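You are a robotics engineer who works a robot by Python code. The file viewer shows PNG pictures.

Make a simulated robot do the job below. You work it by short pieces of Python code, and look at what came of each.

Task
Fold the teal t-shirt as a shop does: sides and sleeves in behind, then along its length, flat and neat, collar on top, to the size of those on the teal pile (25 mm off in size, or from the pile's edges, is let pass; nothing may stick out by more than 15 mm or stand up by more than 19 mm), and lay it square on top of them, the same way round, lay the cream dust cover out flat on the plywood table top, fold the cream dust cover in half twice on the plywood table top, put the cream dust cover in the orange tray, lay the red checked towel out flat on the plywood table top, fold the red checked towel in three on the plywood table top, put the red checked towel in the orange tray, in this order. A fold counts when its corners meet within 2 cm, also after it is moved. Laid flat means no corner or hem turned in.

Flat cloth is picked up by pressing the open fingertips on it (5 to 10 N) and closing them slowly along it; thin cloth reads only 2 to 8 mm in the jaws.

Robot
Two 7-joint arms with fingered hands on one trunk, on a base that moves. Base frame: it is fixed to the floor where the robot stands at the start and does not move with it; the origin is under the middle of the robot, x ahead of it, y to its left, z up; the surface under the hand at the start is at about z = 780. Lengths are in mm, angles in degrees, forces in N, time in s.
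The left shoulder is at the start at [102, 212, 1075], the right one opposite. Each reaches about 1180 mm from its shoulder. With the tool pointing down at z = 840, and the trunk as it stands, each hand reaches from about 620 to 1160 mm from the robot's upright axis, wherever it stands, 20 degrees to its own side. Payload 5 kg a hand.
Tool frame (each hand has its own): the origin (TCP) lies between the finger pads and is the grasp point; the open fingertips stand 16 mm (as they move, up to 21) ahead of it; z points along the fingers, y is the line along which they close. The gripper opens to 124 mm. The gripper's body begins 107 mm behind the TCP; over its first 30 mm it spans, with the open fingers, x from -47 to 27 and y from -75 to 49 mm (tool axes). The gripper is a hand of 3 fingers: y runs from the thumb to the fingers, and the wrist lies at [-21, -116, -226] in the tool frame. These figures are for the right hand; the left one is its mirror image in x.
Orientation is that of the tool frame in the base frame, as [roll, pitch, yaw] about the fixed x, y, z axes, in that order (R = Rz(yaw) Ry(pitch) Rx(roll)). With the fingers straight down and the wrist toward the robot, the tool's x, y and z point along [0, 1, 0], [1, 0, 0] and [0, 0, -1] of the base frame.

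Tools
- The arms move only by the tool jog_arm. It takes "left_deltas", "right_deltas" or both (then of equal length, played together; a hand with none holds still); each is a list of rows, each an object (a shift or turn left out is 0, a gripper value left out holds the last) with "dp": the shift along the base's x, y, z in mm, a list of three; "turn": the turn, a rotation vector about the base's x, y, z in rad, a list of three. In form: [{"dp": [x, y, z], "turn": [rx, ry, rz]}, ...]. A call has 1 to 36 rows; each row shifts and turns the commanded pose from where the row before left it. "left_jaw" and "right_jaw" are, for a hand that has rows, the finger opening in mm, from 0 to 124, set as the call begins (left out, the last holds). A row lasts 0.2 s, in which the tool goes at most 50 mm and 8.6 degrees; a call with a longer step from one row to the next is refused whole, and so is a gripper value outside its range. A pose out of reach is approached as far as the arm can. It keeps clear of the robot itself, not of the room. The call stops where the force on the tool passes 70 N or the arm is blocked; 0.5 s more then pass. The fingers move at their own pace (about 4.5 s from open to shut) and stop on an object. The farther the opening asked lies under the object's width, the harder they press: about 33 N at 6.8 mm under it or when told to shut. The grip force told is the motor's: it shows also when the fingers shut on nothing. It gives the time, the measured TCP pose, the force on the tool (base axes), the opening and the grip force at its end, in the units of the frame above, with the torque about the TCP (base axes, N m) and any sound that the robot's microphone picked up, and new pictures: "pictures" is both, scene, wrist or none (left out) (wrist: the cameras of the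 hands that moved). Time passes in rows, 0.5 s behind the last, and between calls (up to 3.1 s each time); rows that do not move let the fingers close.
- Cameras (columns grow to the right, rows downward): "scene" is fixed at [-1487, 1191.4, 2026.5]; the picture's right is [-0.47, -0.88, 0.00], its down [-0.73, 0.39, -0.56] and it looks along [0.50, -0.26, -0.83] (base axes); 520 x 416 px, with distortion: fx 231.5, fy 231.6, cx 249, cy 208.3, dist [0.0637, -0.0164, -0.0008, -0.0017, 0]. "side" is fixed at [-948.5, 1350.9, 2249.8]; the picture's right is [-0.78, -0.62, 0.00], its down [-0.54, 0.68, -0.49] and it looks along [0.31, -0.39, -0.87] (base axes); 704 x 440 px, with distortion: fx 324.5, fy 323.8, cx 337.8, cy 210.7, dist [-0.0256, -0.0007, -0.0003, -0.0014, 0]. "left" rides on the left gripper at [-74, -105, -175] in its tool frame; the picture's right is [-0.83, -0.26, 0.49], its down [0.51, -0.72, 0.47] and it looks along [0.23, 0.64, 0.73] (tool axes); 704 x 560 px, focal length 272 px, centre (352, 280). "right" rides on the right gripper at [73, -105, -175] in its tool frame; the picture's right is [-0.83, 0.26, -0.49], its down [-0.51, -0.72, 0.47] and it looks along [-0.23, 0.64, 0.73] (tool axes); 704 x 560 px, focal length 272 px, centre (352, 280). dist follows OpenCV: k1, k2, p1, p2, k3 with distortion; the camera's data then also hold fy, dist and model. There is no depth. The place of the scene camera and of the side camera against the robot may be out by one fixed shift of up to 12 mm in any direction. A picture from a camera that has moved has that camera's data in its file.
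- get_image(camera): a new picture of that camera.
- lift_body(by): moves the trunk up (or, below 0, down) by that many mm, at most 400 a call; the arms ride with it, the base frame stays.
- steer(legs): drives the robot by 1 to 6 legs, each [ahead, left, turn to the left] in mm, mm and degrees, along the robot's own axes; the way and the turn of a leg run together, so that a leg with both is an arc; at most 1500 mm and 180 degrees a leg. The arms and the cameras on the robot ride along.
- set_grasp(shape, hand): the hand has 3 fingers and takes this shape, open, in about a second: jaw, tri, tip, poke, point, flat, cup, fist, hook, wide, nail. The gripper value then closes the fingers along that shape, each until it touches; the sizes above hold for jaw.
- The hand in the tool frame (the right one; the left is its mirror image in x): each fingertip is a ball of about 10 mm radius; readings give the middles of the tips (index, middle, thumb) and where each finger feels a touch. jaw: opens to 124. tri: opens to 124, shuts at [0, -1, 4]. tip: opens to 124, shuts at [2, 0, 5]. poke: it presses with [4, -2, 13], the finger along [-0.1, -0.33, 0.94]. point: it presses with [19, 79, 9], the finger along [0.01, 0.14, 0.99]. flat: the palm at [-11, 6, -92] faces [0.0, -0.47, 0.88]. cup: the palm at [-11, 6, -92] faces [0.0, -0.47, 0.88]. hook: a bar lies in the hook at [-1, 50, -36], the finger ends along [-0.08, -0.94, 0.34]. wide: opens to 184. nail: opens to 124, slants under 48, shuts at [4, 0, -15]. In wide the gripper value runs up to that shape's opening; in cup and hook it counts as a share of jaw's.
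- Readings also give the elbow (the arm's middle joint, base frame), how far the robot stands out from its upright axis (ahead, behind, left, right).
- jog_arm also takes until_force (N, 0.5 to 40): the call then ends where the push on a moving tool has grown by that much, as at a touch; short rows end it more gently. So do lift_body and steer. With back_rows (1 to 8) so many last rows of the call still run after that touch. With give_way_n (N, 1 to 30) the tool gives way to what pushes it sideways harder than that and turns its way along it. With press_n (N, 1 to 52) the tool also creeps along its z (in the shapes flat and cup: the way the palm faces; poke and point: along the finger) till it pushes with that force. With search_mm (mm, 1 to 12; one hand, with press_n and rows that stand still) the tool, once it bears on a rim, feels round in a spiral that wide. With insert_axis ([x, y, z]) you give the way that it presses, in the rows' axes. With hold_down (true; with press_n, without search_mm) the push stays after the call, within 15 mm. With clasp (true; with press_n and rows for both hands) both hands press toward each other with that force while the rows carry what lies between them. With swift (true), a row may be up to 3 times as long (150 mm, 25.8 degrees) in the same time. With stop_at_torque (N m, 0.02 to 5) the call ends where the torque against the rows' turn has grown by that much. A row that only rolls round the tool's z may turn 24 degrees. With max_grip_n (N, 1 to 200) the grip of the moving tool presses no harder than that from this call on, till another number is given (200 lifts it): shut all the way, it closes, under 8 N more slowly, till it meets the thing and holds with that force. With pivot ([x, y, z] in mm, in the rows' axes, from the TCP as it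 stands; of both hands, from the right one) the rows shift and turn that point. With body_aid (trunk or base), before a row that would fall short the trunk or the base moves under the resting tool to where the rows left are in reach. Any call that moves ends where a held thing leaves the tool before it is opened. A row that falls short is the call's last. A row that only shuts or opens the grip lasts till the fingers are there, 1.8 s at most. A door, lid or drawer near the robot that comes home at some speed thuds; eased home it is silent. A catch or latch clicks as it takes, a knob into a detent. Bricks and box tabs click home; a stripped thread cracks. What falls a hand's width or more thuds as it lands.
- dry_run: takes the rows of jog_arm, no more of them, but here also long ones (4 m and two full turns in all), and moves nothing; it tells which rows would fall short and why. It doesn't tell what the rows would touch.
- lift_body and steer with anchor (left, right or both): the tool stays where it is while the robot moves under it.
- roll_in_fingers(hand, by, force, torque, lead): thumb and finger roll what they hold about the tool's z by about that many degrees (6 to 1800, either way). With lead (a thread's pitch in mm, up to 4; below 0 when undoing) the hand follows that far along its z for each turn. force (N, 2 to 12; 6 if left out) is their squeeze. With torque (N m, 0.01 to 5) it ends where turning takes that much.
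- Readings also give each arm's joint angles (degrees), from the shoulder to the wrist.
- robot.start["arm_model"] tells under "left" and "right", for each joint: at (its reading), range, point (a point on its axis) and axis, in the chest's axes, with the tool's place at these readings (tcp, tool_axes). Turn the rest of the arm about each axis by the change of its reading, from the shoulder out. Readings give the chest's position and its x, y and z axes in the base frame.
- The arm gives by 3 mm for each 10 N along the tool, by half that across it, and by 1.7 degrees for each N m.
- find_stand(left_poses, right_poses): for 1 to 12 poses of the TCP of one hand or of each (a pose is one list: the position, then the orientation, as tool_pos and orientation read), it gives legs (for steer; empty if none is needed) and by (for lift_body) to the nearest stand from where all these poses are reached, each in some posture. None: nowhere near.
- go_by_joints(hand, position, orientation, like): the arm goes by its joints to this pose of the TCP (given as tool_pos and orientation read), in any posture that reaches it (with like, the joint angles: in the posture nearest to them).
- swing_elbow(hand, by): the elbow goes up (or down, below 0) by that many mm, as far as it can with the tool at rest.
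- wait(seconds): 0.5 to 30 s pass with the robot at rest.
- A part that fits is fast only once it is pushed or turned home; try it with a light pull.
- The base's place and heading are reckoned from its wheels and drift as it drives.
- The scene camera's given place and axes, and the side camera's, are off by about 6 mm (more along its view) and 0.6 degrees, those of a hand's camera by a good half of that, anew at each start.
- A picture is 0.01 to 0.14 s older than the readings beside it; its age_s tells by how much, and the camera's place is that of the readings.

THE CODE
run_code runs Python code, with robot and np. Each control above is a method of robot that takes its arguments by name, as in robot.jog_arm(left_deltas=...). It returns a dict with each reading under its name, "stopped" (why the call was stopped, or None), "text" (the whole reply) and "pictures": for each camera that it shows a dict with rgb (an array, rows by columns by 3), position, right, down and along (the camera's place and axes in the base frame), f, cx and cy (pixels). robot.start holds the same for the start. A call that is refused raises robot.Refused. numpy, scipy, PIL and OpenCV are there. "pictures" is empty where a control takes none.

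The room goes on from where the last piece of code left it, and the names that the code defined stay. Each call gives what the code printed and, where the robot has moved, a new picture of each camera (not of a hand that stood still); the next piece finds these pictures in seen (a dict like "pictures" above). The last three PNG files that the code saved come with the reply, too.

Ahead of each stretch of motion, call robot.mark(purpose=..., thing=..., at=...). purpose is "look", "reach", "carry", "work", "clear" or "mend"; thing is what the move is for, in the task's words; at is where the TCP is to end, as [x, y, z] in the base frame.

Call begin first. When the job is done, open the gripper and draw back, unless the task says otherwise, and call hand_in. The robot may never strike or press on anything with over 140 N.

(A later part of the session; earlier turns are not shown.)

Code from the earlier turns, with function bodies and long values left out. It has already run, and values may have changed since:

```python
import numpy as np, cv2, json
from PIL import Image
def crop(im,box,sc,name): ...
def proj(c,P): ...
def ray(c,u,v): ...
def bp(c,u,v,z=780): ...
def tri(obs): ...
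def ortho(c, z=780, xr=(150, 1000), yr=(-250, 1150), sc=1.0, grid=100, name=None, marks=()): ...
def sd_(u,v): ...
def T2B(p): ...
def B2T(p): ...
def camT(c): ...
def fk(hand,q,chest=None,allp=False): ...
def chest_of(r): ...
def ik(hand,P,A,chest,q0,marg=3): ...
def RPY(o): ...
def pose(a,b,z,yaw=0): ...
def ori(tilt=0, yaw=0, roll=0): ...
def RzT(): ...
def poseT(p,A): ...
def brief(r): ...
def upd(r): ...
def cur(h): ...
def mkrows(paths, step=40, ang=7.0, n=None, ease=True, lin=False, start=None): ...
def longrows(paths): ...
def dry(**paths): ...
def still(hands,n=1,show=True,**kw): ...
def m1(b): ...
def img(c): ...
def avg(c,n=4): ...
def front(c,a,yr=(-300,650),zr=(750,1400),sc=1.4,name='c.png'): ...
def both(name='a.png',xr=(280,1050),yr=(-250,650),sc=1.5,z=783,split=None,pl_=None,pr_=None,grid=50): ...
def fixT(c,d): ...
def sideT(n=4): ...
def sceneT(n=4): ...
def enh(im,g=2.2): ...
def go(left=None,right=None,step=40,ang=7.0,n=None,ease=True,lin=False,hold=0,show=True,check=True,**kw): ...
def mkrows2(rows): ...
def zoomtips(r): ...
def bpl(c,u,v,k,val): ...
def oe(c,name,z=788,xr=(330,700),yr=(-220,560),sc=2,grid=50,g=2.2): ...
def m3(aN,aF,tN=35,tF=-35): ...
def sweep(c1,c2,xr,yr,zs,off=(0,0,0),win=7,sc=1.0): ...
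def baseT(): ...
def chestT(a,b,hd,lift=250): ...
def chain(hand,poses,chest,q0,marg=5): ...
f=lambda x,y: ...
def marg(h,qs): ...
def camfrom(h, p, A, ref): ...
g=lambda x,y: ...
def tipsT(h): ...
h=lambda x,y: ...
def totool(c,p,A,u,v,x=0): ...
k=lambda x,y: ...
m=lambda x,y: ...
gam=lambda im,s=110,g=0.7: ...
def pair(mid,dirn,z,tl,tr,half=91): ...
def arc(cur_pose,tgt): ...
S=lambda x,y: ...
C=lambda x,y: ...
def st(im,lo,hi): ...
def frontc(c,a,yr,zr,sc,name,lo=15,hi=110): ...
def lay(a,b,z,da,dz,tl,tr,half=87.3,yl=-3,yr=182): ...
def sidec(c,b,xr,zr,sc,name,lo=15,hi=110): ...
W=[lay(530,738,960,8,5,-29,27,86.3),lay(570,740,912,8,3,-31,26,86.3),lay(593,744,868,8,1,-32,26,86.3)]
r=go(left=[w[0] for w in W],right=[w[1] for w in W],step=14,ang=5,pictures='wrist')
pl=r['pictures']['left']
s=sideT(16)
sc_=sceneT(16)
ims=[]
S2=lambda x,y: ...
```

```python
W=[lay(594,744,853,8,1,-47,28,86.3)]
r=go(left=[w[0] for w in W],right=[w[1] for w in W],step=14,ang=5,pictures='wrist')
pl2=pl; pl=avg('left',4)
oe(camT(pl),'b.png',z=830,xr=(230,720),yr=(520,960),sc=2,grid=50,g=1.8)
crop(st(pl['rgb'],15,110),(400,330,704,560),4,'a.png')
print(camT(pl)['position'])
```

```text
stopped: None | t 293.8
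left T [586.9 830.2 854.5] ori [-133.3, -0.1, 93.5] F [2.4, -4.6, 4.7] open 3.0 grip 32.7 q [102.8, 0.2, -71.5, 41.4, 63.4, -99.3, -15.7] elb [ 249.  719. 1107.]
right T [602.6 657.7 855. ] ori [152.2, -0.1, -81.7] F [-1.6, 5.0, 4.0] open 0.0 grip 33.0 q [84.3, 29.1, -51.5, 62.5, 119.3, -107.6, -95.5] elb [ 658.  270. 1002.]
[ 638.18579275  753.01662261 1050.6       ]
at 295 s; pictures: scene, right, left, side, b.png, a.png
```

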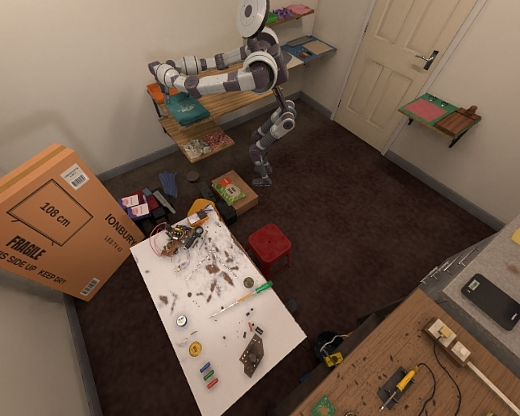

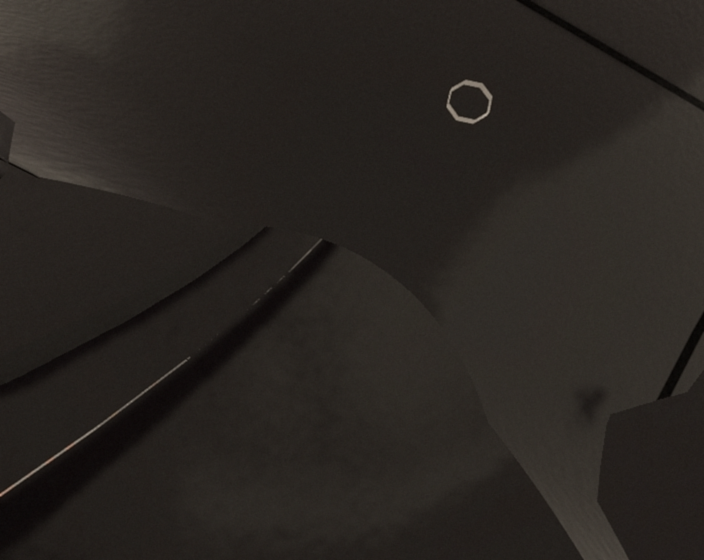

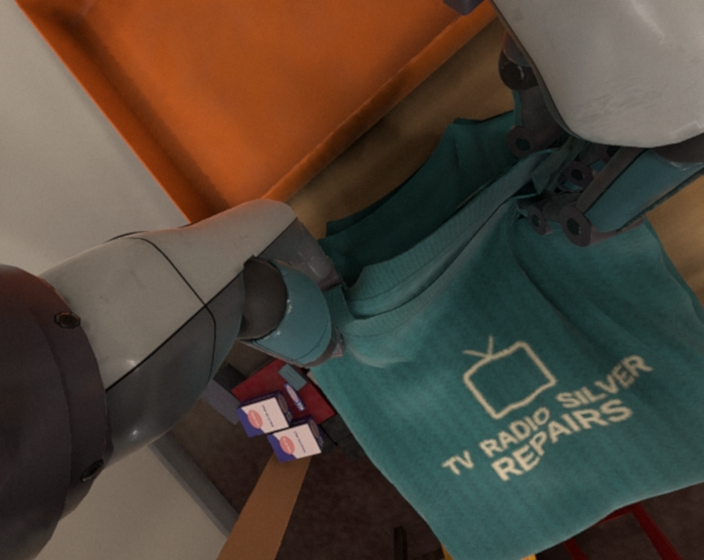

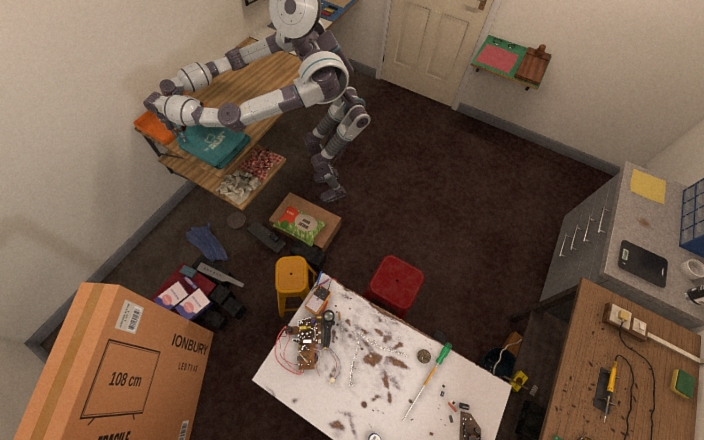

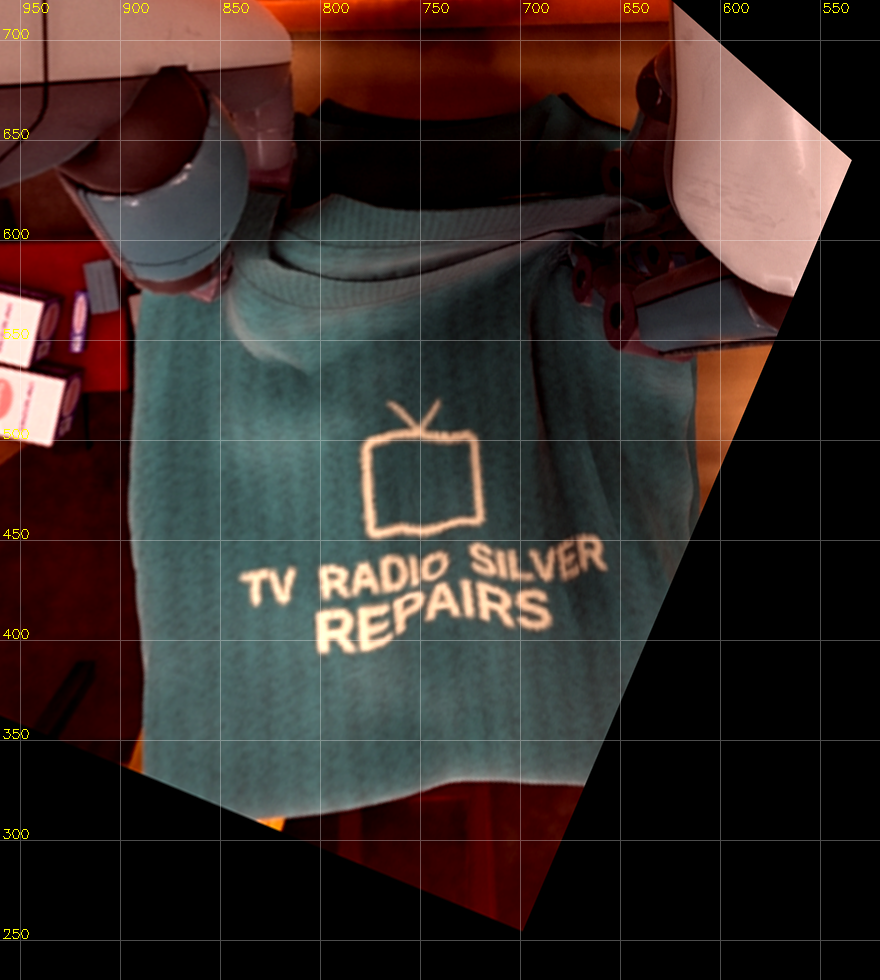

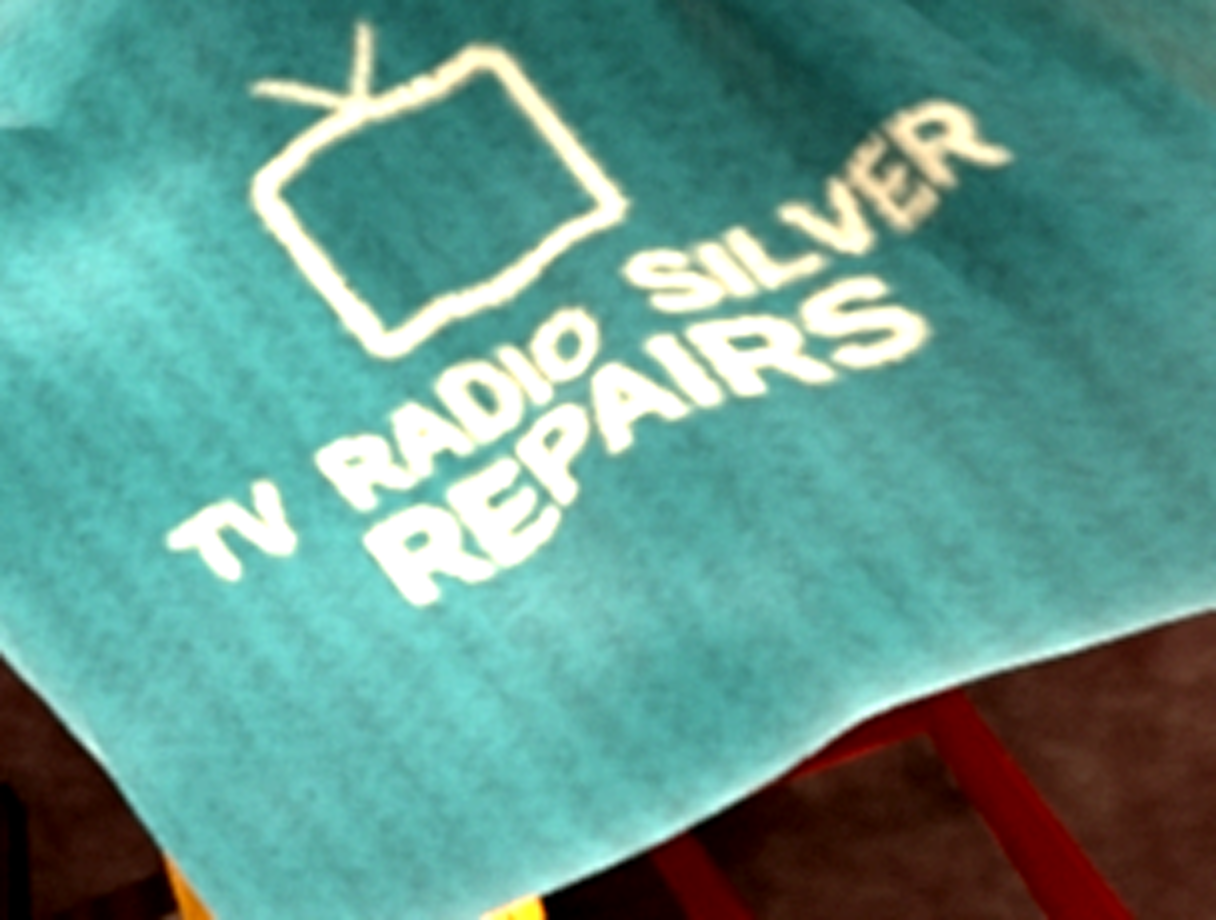

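```python
def shift(p0,p1,z,xr,yr,sc=2):
    I=[ortho(camT(p),z=z,xr=xr,yr=yr,sc=sc,grid=0).astype(np.float32).mean(2) for p in(p0,p1)]
    m=40; t=I[0][m:-m,m:-m]; R=cv2.matchTemplate(I[1],t,cv2.TM_CCOEFF_NORMED); _,v,_,l=cv2.minMaxLoc(R)
    return (m-l[1])/sc,(m-l[0])/sc,round(v,2)
pl0=pl
W=[lay(605,744,859,8,1,-47,28,86)]
r=go(left=[w[0] for w in W],right=[w[1] for w in W],step=5,ang=5,pictures='wrist')
pl=r['pictures']['left']
print('text shift',shift(pl0,pl,840,(370,480),(660,860)),'tv',shift(pl0,pl,840,(435,545),(690,810)))
oe(camT(pl),'b.png',z=830,xr=(230,720),yr=(520,960),sc=2,grid=50,g=1.8)
s=sideT(16);sidec(s,875,(240,700),(740,960),2.4,'a.png',20,100)
```

```text
stopped: None | t 296.0
left T [596.4 830.4 856.5] ori [-132.7, -0.1, 93.2] F [0.4, -3.7, 1.1] open 3.0 grip 33.0 q [104.9, -1.9, -75.5, 37.1, 67.0, -97.9, -17.1] elb [ 265.  709. 1122.]
right T [612.7 657.9 858.7] ori [152.1, -0.3, -81.7] F [-2.6, 5.0, 1.9] open 0.0 grip 33.1 q [85.1, 28.9, -51.4, 61.0, 119.3, -108.7, -96.0] elb [ 659.  274. 1006.]
text shift (7.5, -1.0, 0.95) tv (8.0, -0.5, 0.98)
at 297 s; pictures: scene, right, left, side, b.png, a.png
```

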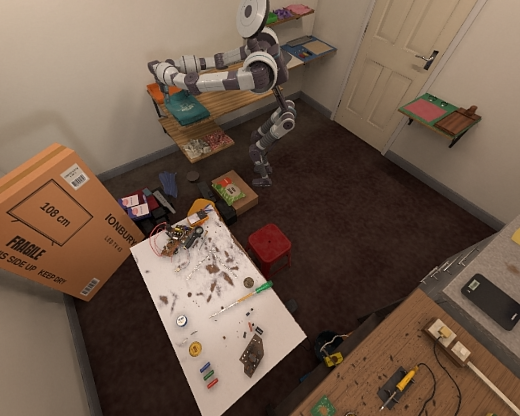

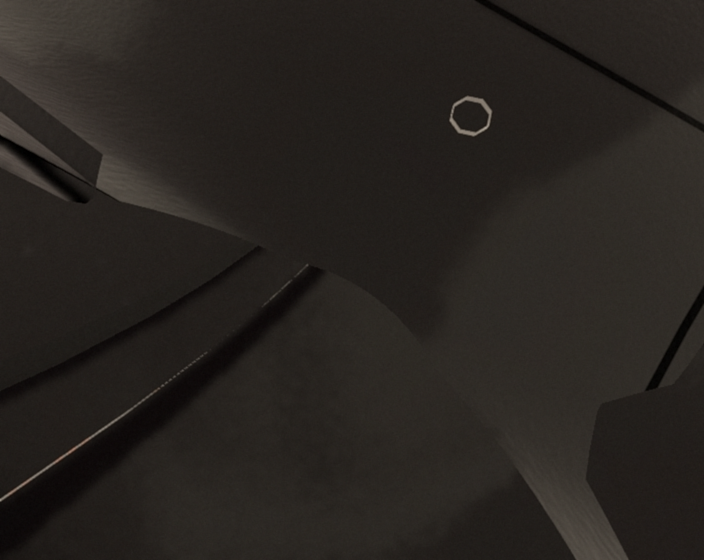

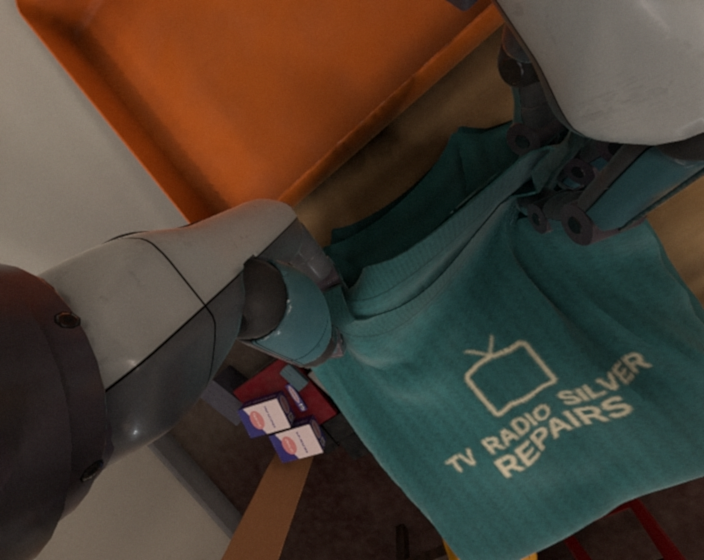

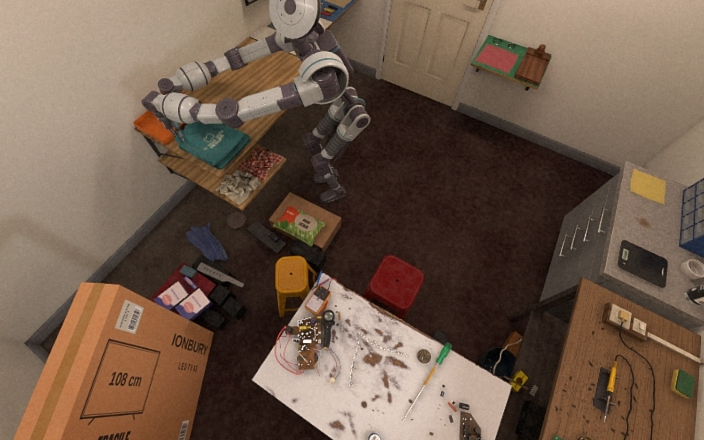

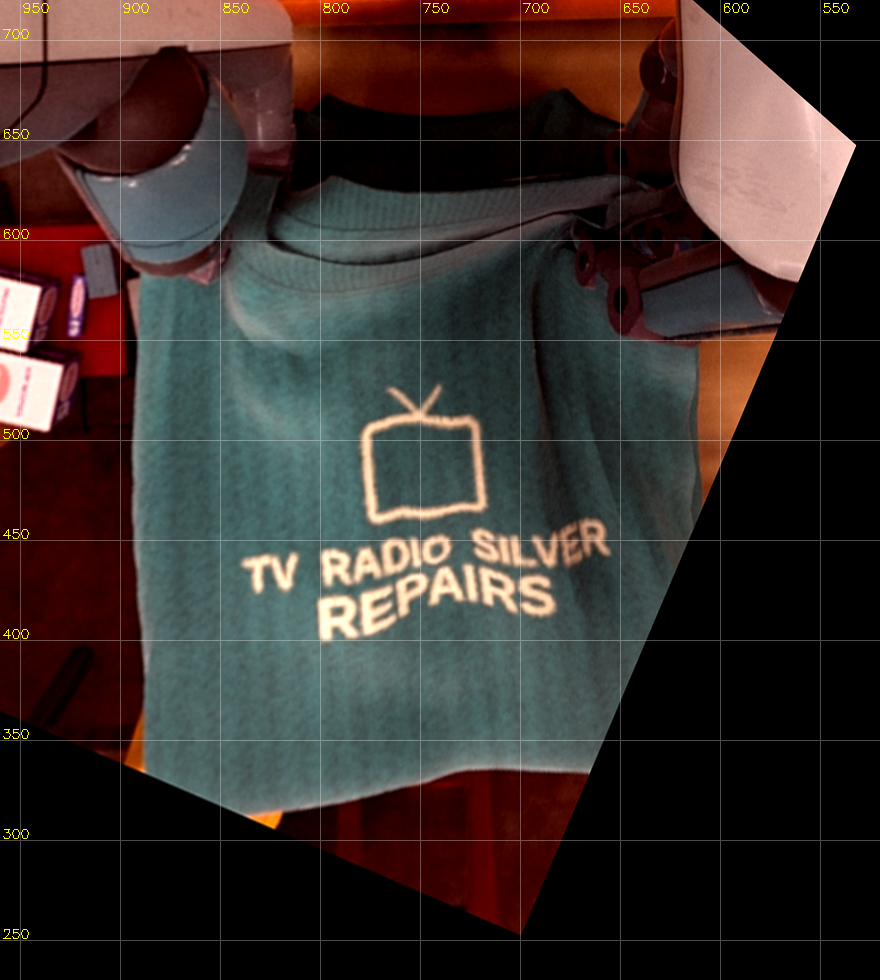

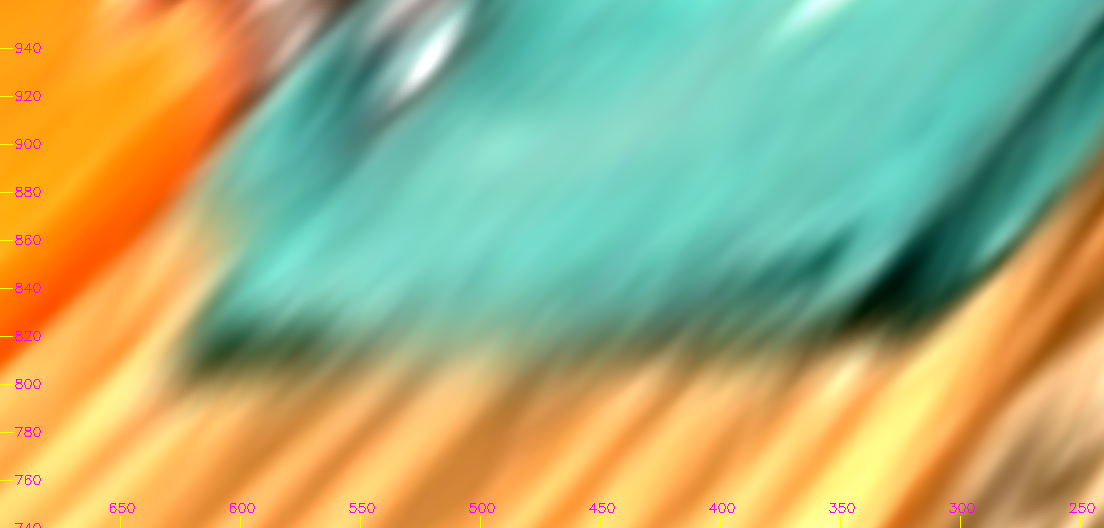

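```python
robot.mark(purpose='mend',thing='teal t-shirt',at=[float(x) for x in T2B([575,824,858])])
H=86
up=[lay(580,744,897,8,3,-38,27,H),lay(517,742,968,9,6,-28,27,H),lay(444,738,1043,7,8,-23,25,H),lay(386,732,1093,5,9,-19,21,H),lay(345,724,1128,3,10,-16,18,H),lay(332,722,1134,3,10,-16,18,H)]
r=go(left=[w[0] for w in up],right=[w[1] for w in up],step=22,ang=5,hold=3,show=False)
dn=[lay(332,722,1118,3,10,-16,18,H),lay(368,723,1090,5,9,-19,21,H),lay(424,726,1040,7,8,-23,25,H),lay(497,730,965,9,6,-30,27,H)]
r=go(left=[w[0] for w in dn],right=[w[1] for w in dn],step=14,ang=5,pictures='wrist')
pl=r['pictures']['left']
oe(camT(pl),'b.png',z=835,xr=(230,720),yr=(520,960),sc=2,grid=50,g=1.8)
s=sideT(12); sc_=sceneT(12)
def two(z,name,xr=(230,720),yr=(540,940)):
    ims=[]
    for c in (s,sc_):
        d=dict(c); d['rgb']=st(c['rgb'],15,120); ims.append(ortho(d,z=z,xr=xr,yr=yr,sc=1.8,grid=50))
    Image.fromarray(np.hstack(ims)).save(name)
two(825,'a.png')
```

```text
stopped: None | t 307.1
left T [488.5 816.1 959.3] ori [-150.2, 0.0, 93.4] F [0.7, -2.0, 0.0] open 2.1 grip 32.9 q [100.8, 24.5, -64.4, 84.3, 71.8, -98.5, -0.5] elb [  72.  820. 1104.]
right T [506.3 644.8 970.6] ori [153.1, -0.2, -81.6] F [-1.5, 3.6, 0.9] open 0.0 grip 32.7 q [84.8, 32.8, -49.2, 85.4, 124.9, -99.6, -76.4] elb [ 674.  245. 1014.]
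at 307 s; pictures: scene, right, left, side, b.png, a.png
```

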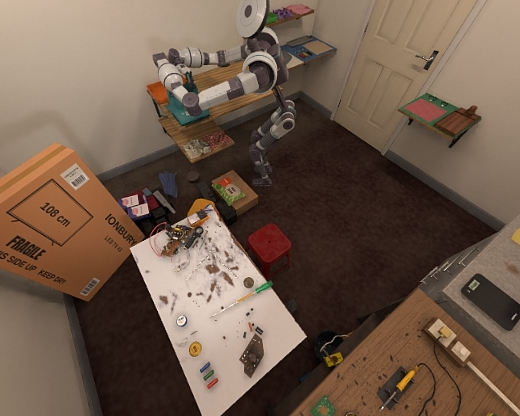

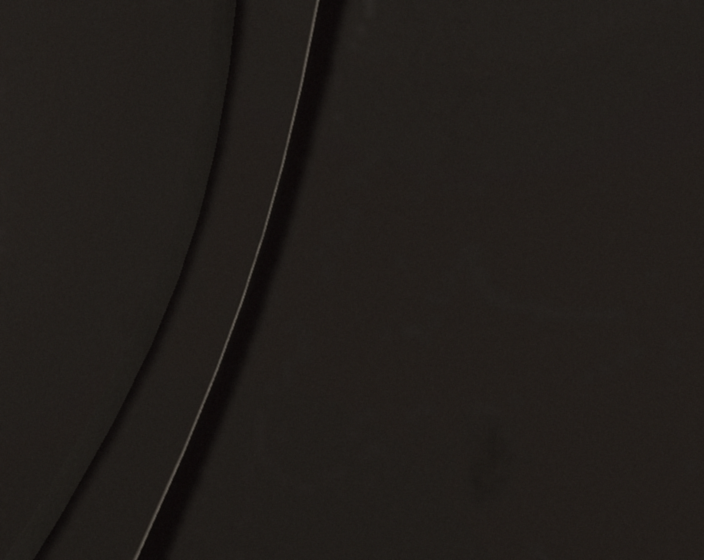

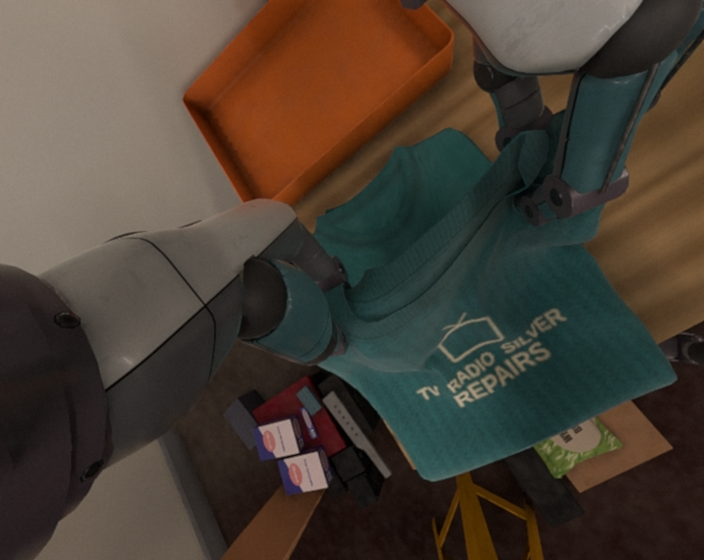

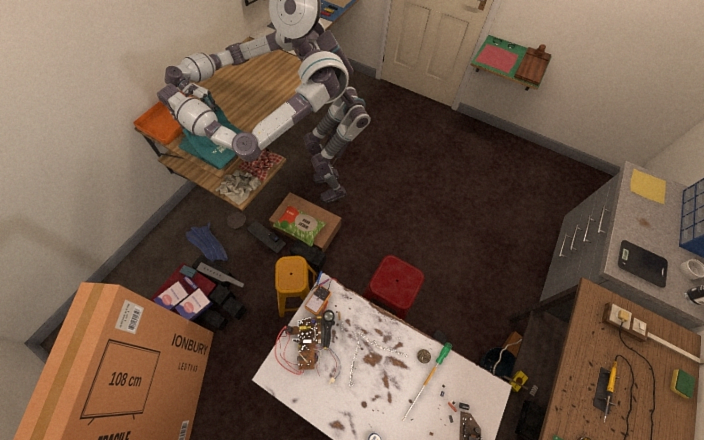

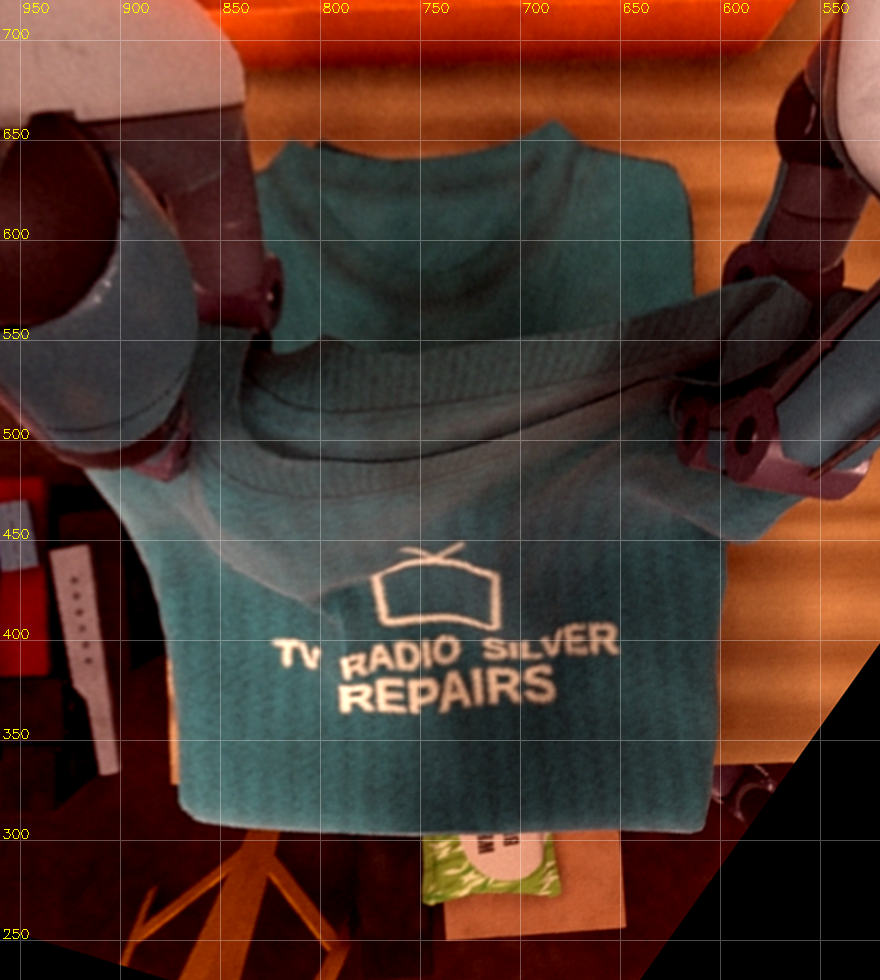

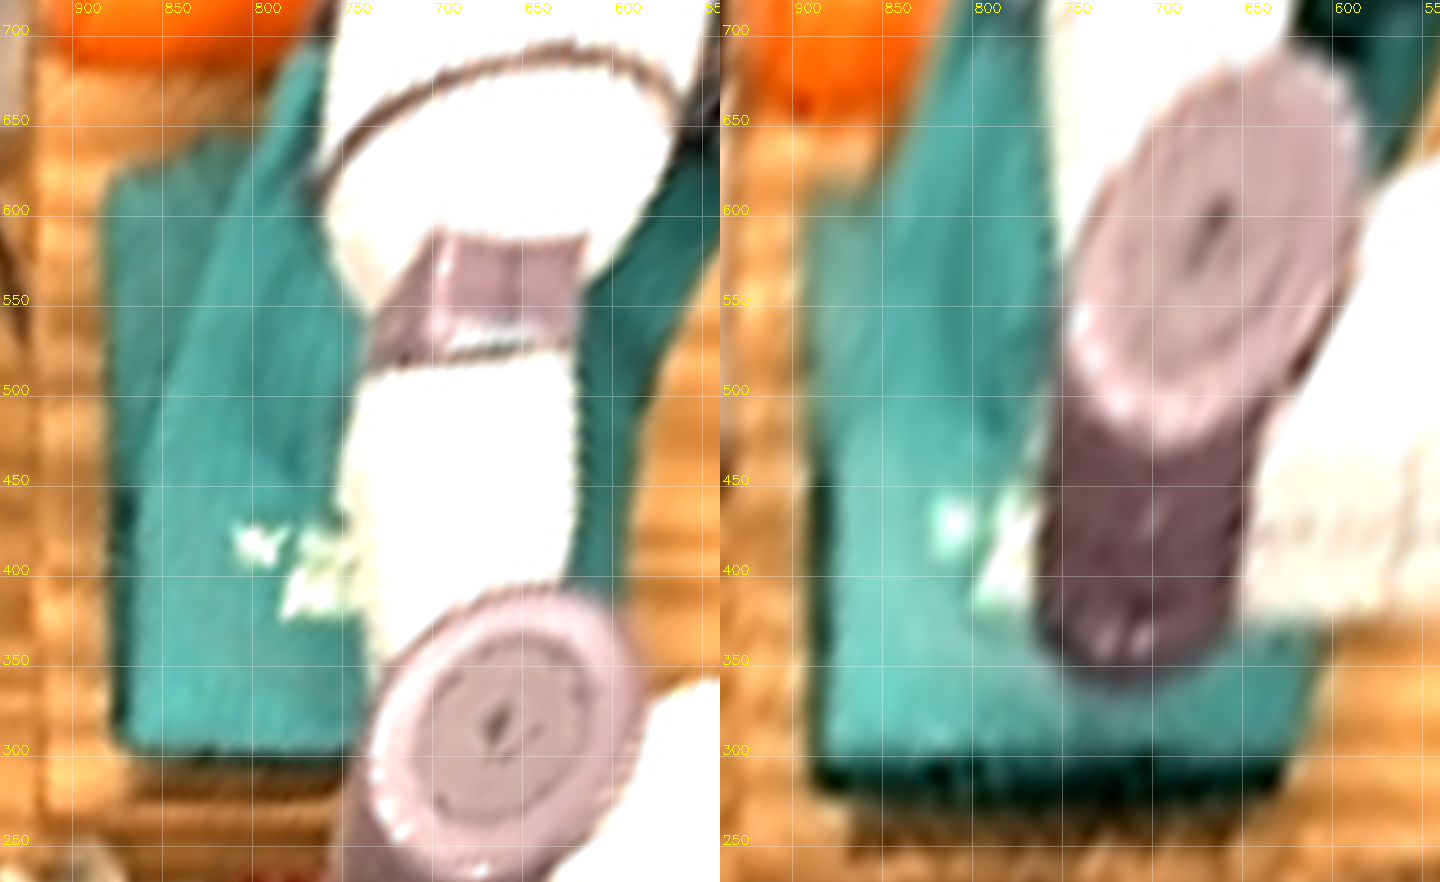

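```python
robot.mark(purpose='carry',thing='teal t-shirt',at=[float(x) for x in T2B([577,824,858])])
dn=[lay(553,734,900,8,3,-39,28,H),lay(577,737,866,8,1,-46,28,H),lay(585,738,858,8,1,-47,28,H)]
r=go(left=[w[0] for w in dn],right=[w[1] for w in dn],step=14,ang=5,pictures='wrist')
pl=r['pictures']['left']
oe(camT(pl),'b.png',z=830,xr=(230,720),yr=(520,960),sc=2,grid=50,g=1.8)
s=sideT(12); sc_=sceneT(12); two(825,'a.png')
```

```text
stopped: None | t 310.2
left T [576.8 823.6 857.6] ori [-132.7, 0.0, 93.4] F [1.4, -2.6, 1.9] open 2.1 grip 32.7 q [103.5, 2.4, -75.0, 45.7, 67.2, -99.7, -13.0] elb [ 236.  731. 1111.]
right T [592.1 651.9 859.5] ori [151.8, 0.4, -81.9] F [-2.6, 3.9, 2.3] open 0.0 grip 32.3 q [83.5, 30.5, -51.7, 66.0, 120.7, -105.9, -94.3] elb [661. 258. 999.]
at 319 s; pictures: scene, right, left, side, b.png, a.png
```

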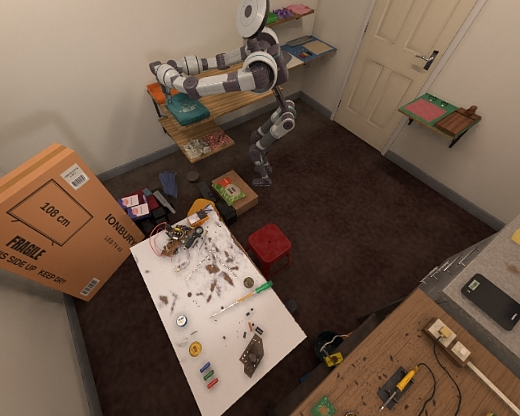

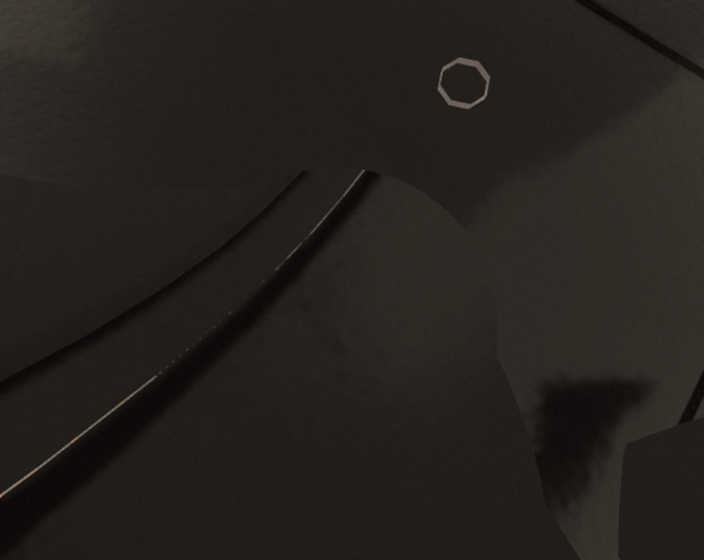

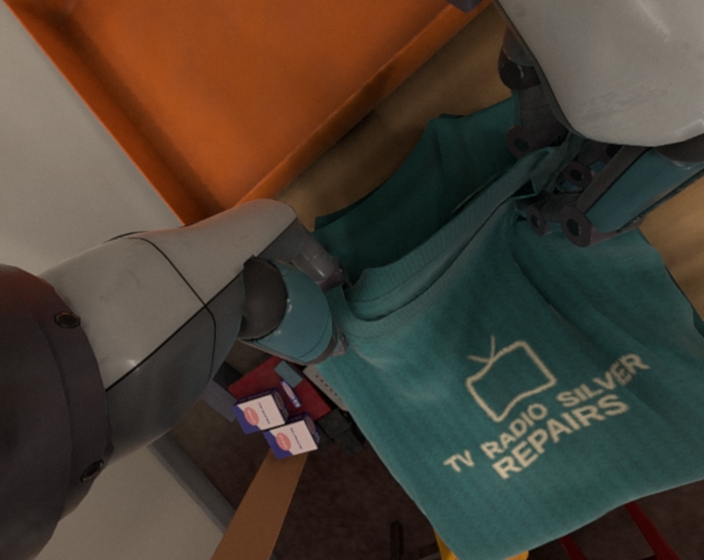

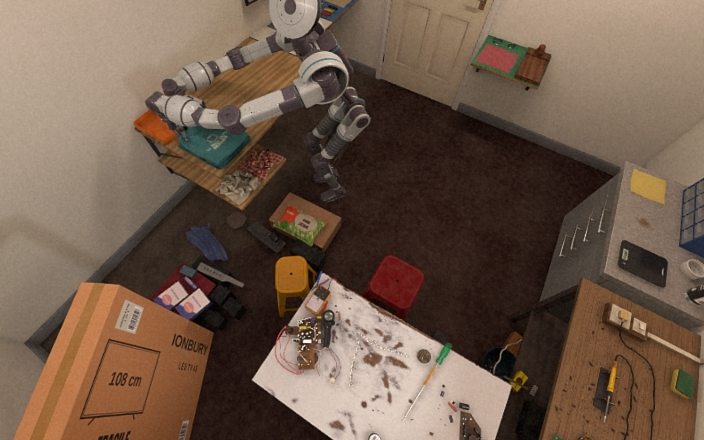

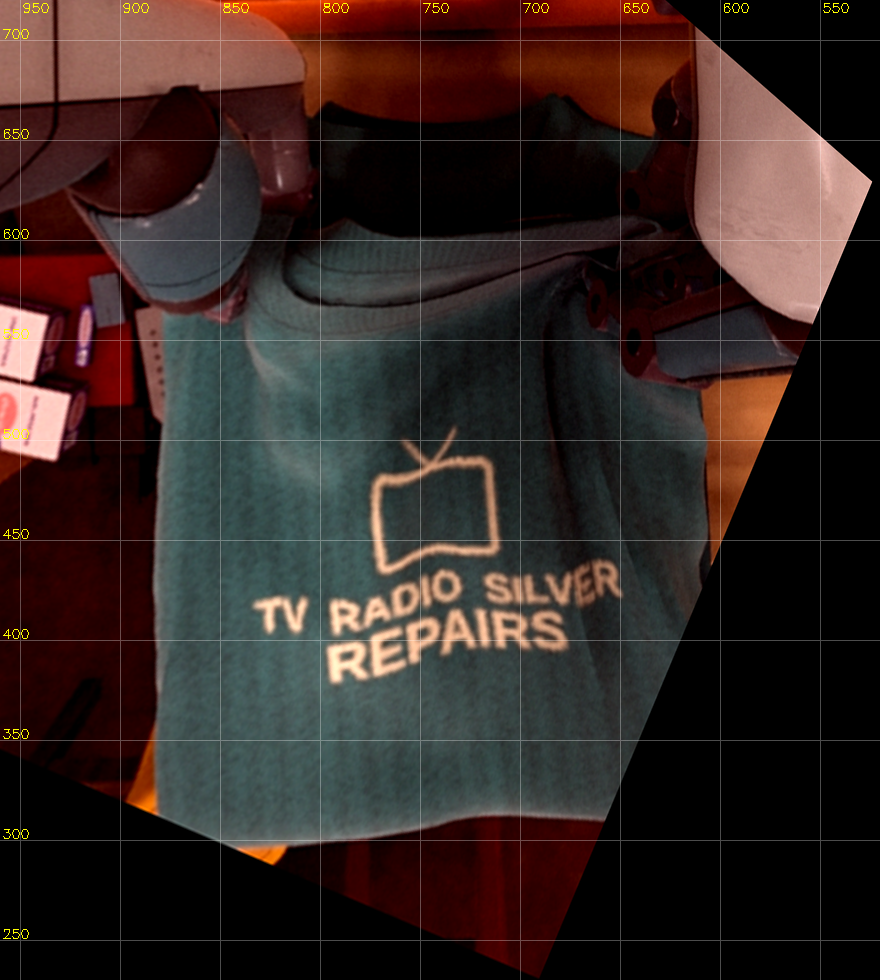

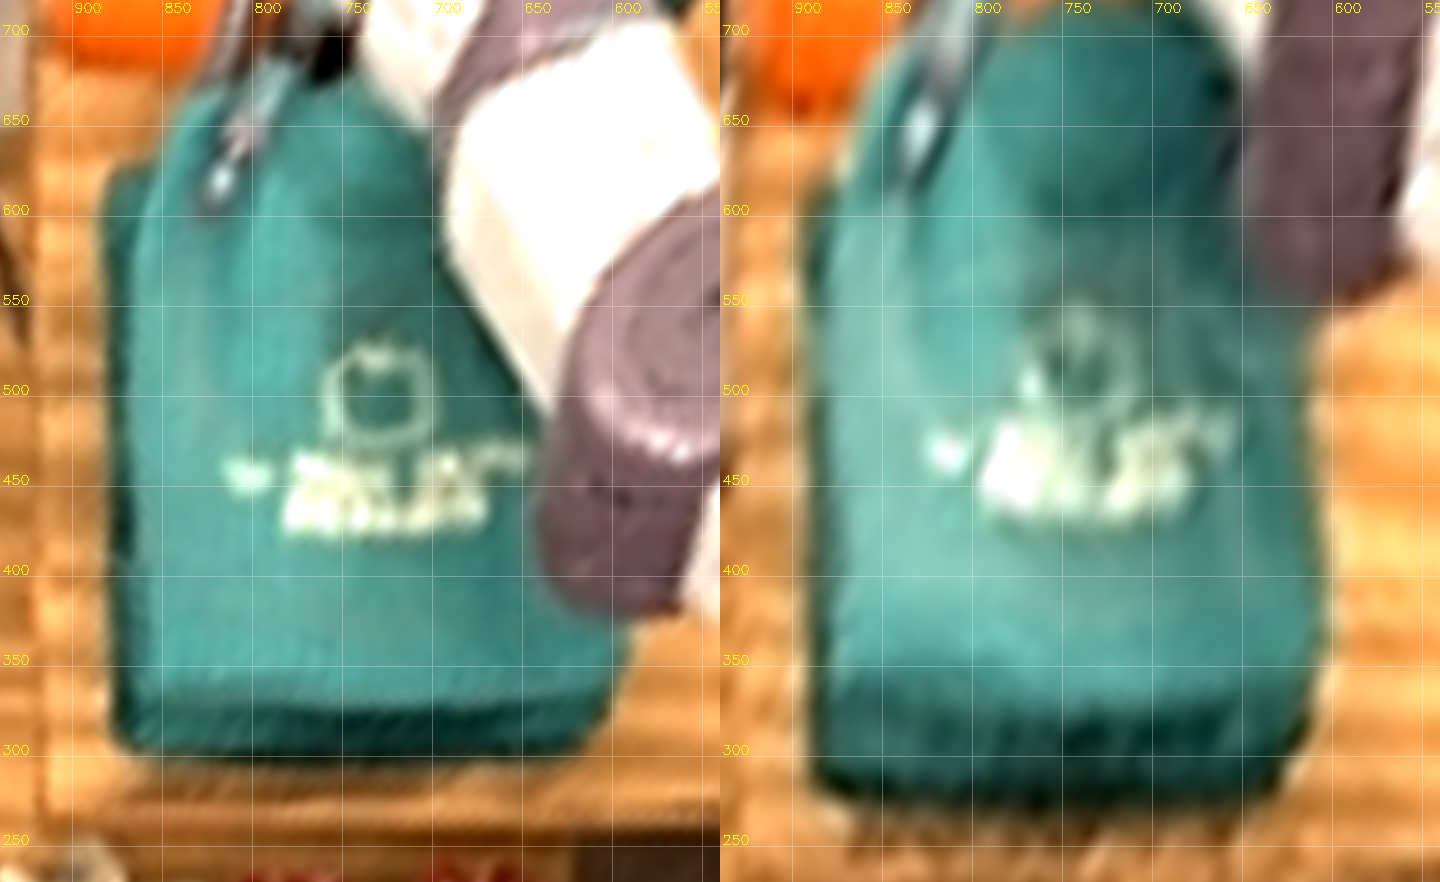

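```python
print(np.round(cur('left')[0]),np.round(cur('right')[0]))
pl0=pl
W=[lay(583,738,862,8,1,-49,28,H),lay(570,738,861,8,1,-49,28,H)]
r=go(left=[w[0] for w in W],right=[w[1] for w in W],step=5,ang=5,pictures='wrist')
pl=r['pictures']['left']
print('text shift',shift(pl0,pl,840,(350,460),(660,860)),'tv',shift(pl0,pl,840,(415,525),(690,810)))
oe(camT(pl),'b.png',z=830,xr=(230,720),yr=(520,960),sc=2,grid=50,g=1.8)
s=sideT(8); sc_=sceneT(8); two(825,'a.png')
```

```text
[577. 824. 858.] [592. 652. 860.]
stopped: None | t 324.4
left T [562.9 824.3 860.2] ori [-131.1, 0.1, 93.1] F [1.6, -3.1, 0.4] open 2.1 grip 33.0 q [103.3, 3.8, -75.0, 48.1, 67.2, -101.6, -12.4] elb [ 226.  739. 1108.]
right T [579.7 652.6 861.8] ori [152.0, -0.1, -81.9] F [-0.9, 4.5, 2.4] open 0.0 grip 33.0 q [83.0, 30.6, -51.6, 68.1, 120.7, -105.0, -92.4] elb [660. 256. 996.]
text shift (-4.0, 1.0, 0.92) tv (-5.0, 1.5, 0.93)
at 325 s; pictures: scene, right, left, side, b.png, a.png
```

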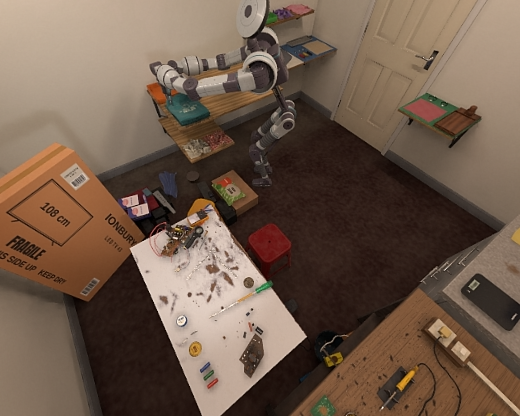

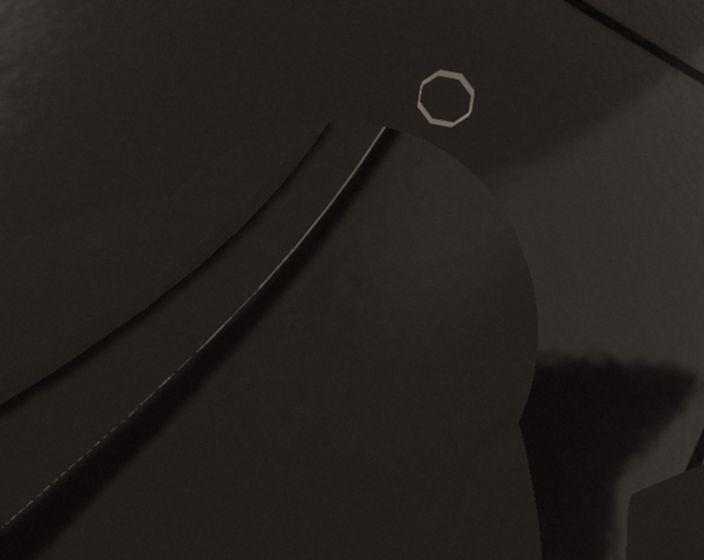

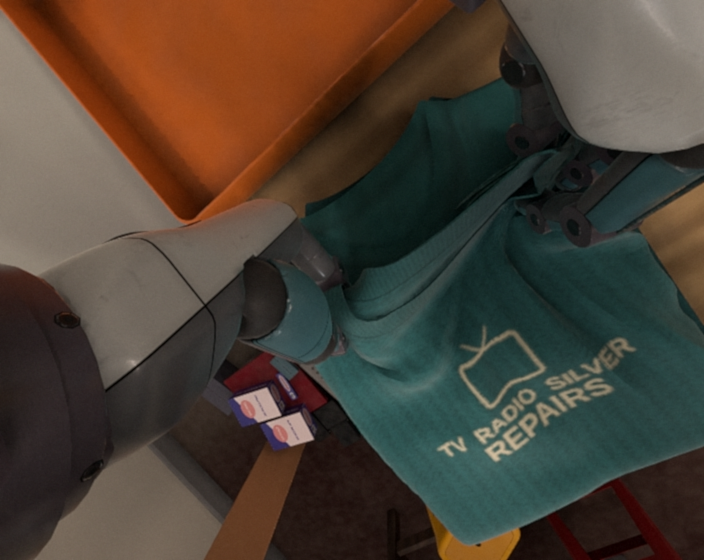

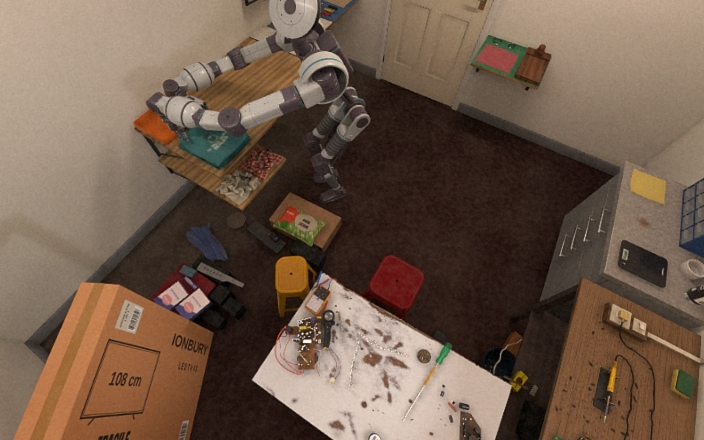

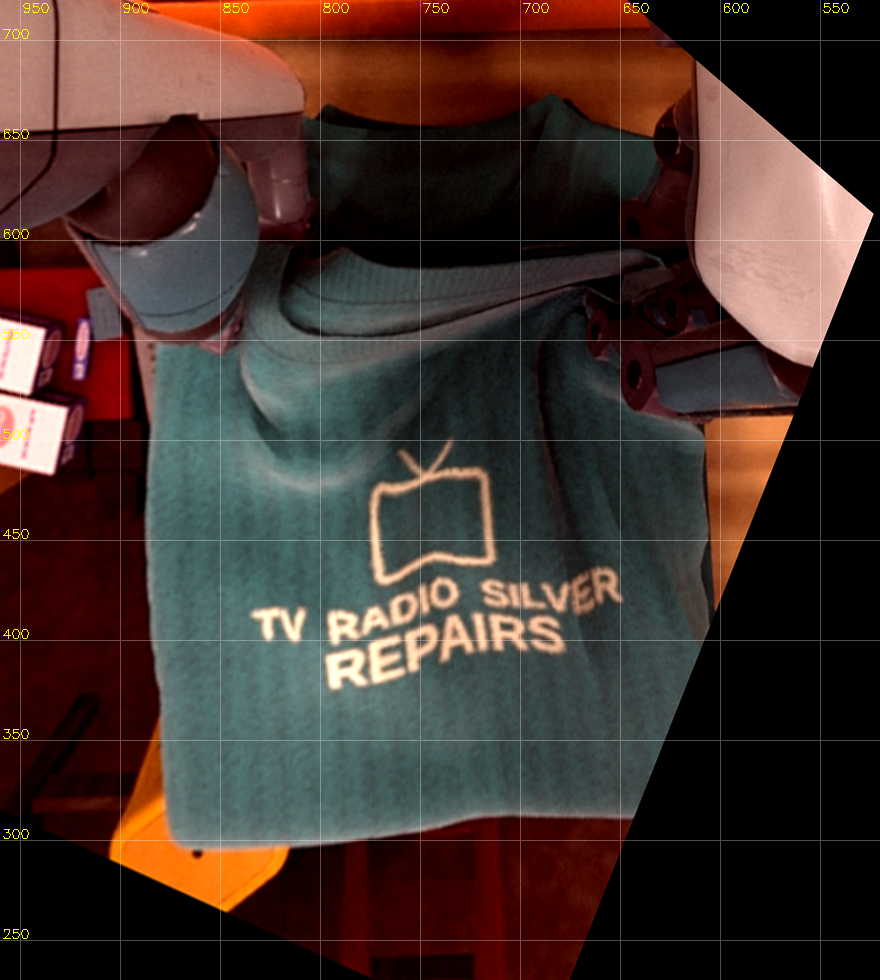

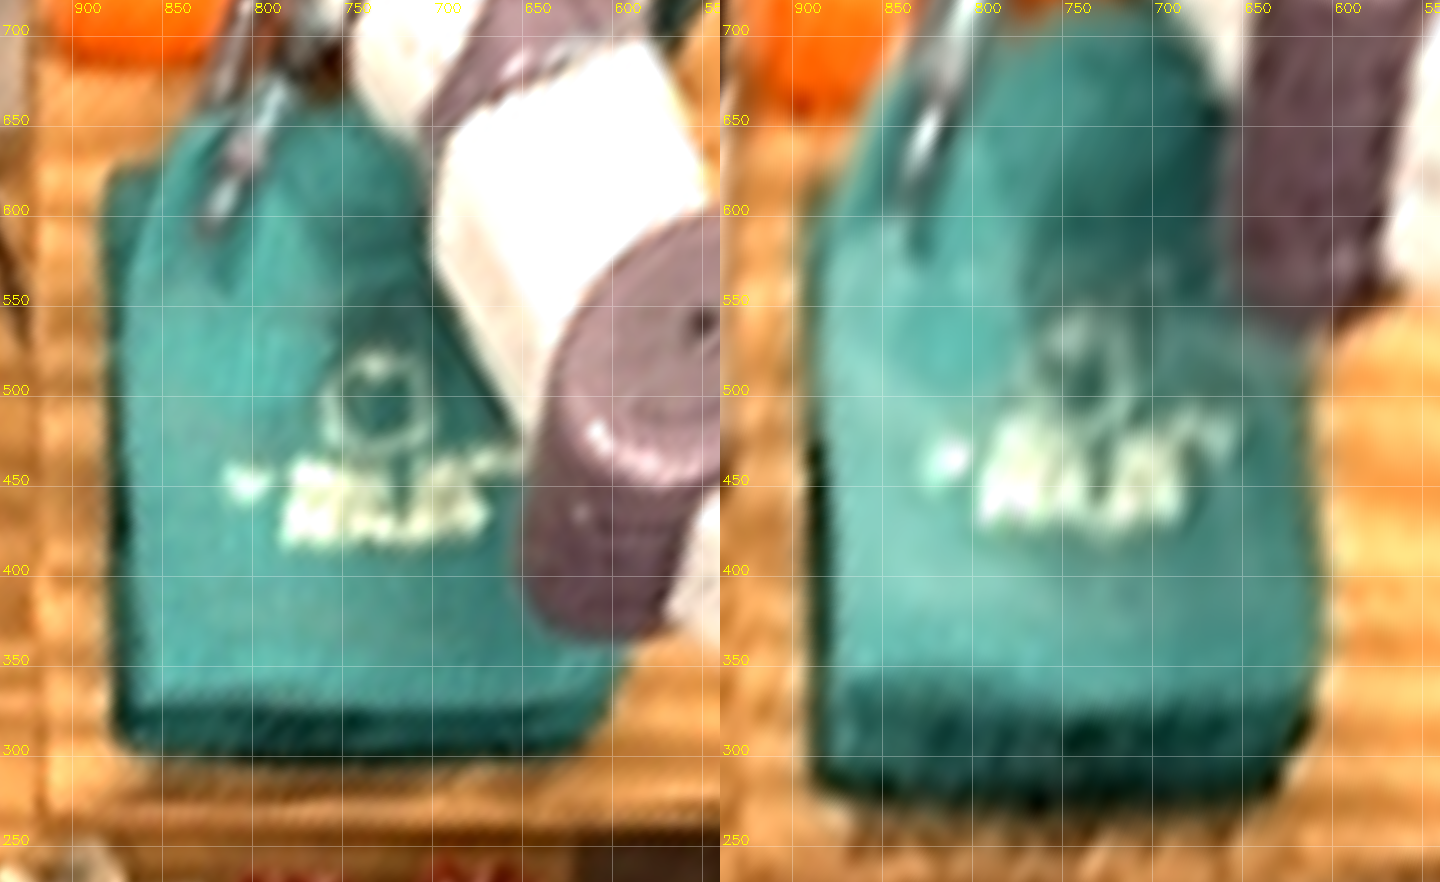

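```python
robot.mark(purpose='mend',thing='teal t-shirt',at=[float(x) for x in T2B([565,824,858])])
up=[lay(556,736,900,8,3,-39,28,H),lay(499,732,968,9,6,-29,27,H),lay(427,728,1043,7,8,-23,25,H),lay(370,725,1093,5,9,-19,21,H),lay(330,723,1128,3,10,-16,18,H),lay(319,723,1134,3,10,-16,18,H)]
r=go(left=[w[0] for w in up],right=[w[1] for w in up],step=24,ang=5,hold=3,show=False)
dn=[lay(319,723,1118,3,10,-16,18,H),lay(355,724,1090,5,9,-19,21,H),lay(411,727,1040,7,8,-23,25,H),lay(484,731,965,9,6,-30,27,H),lay(541,735,900,8,3,-39,28,H),lay(566,738,867,8,1,-46,28,H),lay(577,739,860,8,1,-47,28,H)]
r=go(left=[w[0] for w in dn],right=[w[1] for w in dn],step=15,ang=5,pictures='wrist')
pl=r['pictures']['left']
oe(camT(pl),'b.png',z=830,xr=(230,720),yr=(520,960),sc=2,grid=50,g=1.8)
s=sideT(8); sc_=sceneT(8); two(825,'a.png')
```

```text
stopped: None | t 335.7
left T [569.  824.8 859.5] ori [-132.8, -0.1, 93.6] F [0.3, -4.0, 0.4] open 1.2 grip 32.6 q [103.2, 4.0, -74.5, 48.4, 67.0, -100.3, -11.9] elb [ 225.  740. 1108.]
right T [584.2 652.8 862. ] ori [152.0, 0.3, -81.7] F [-2.5, 4.6, 2.2] open 0.0 grip 33.1 q [83.3, 30.6, -51.7, 67.5, 120.8, -105.2, -93.3] elb [661. 257. 998.]
at 339 s; pictures: scene, right, left, side, b.png, a.png
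```

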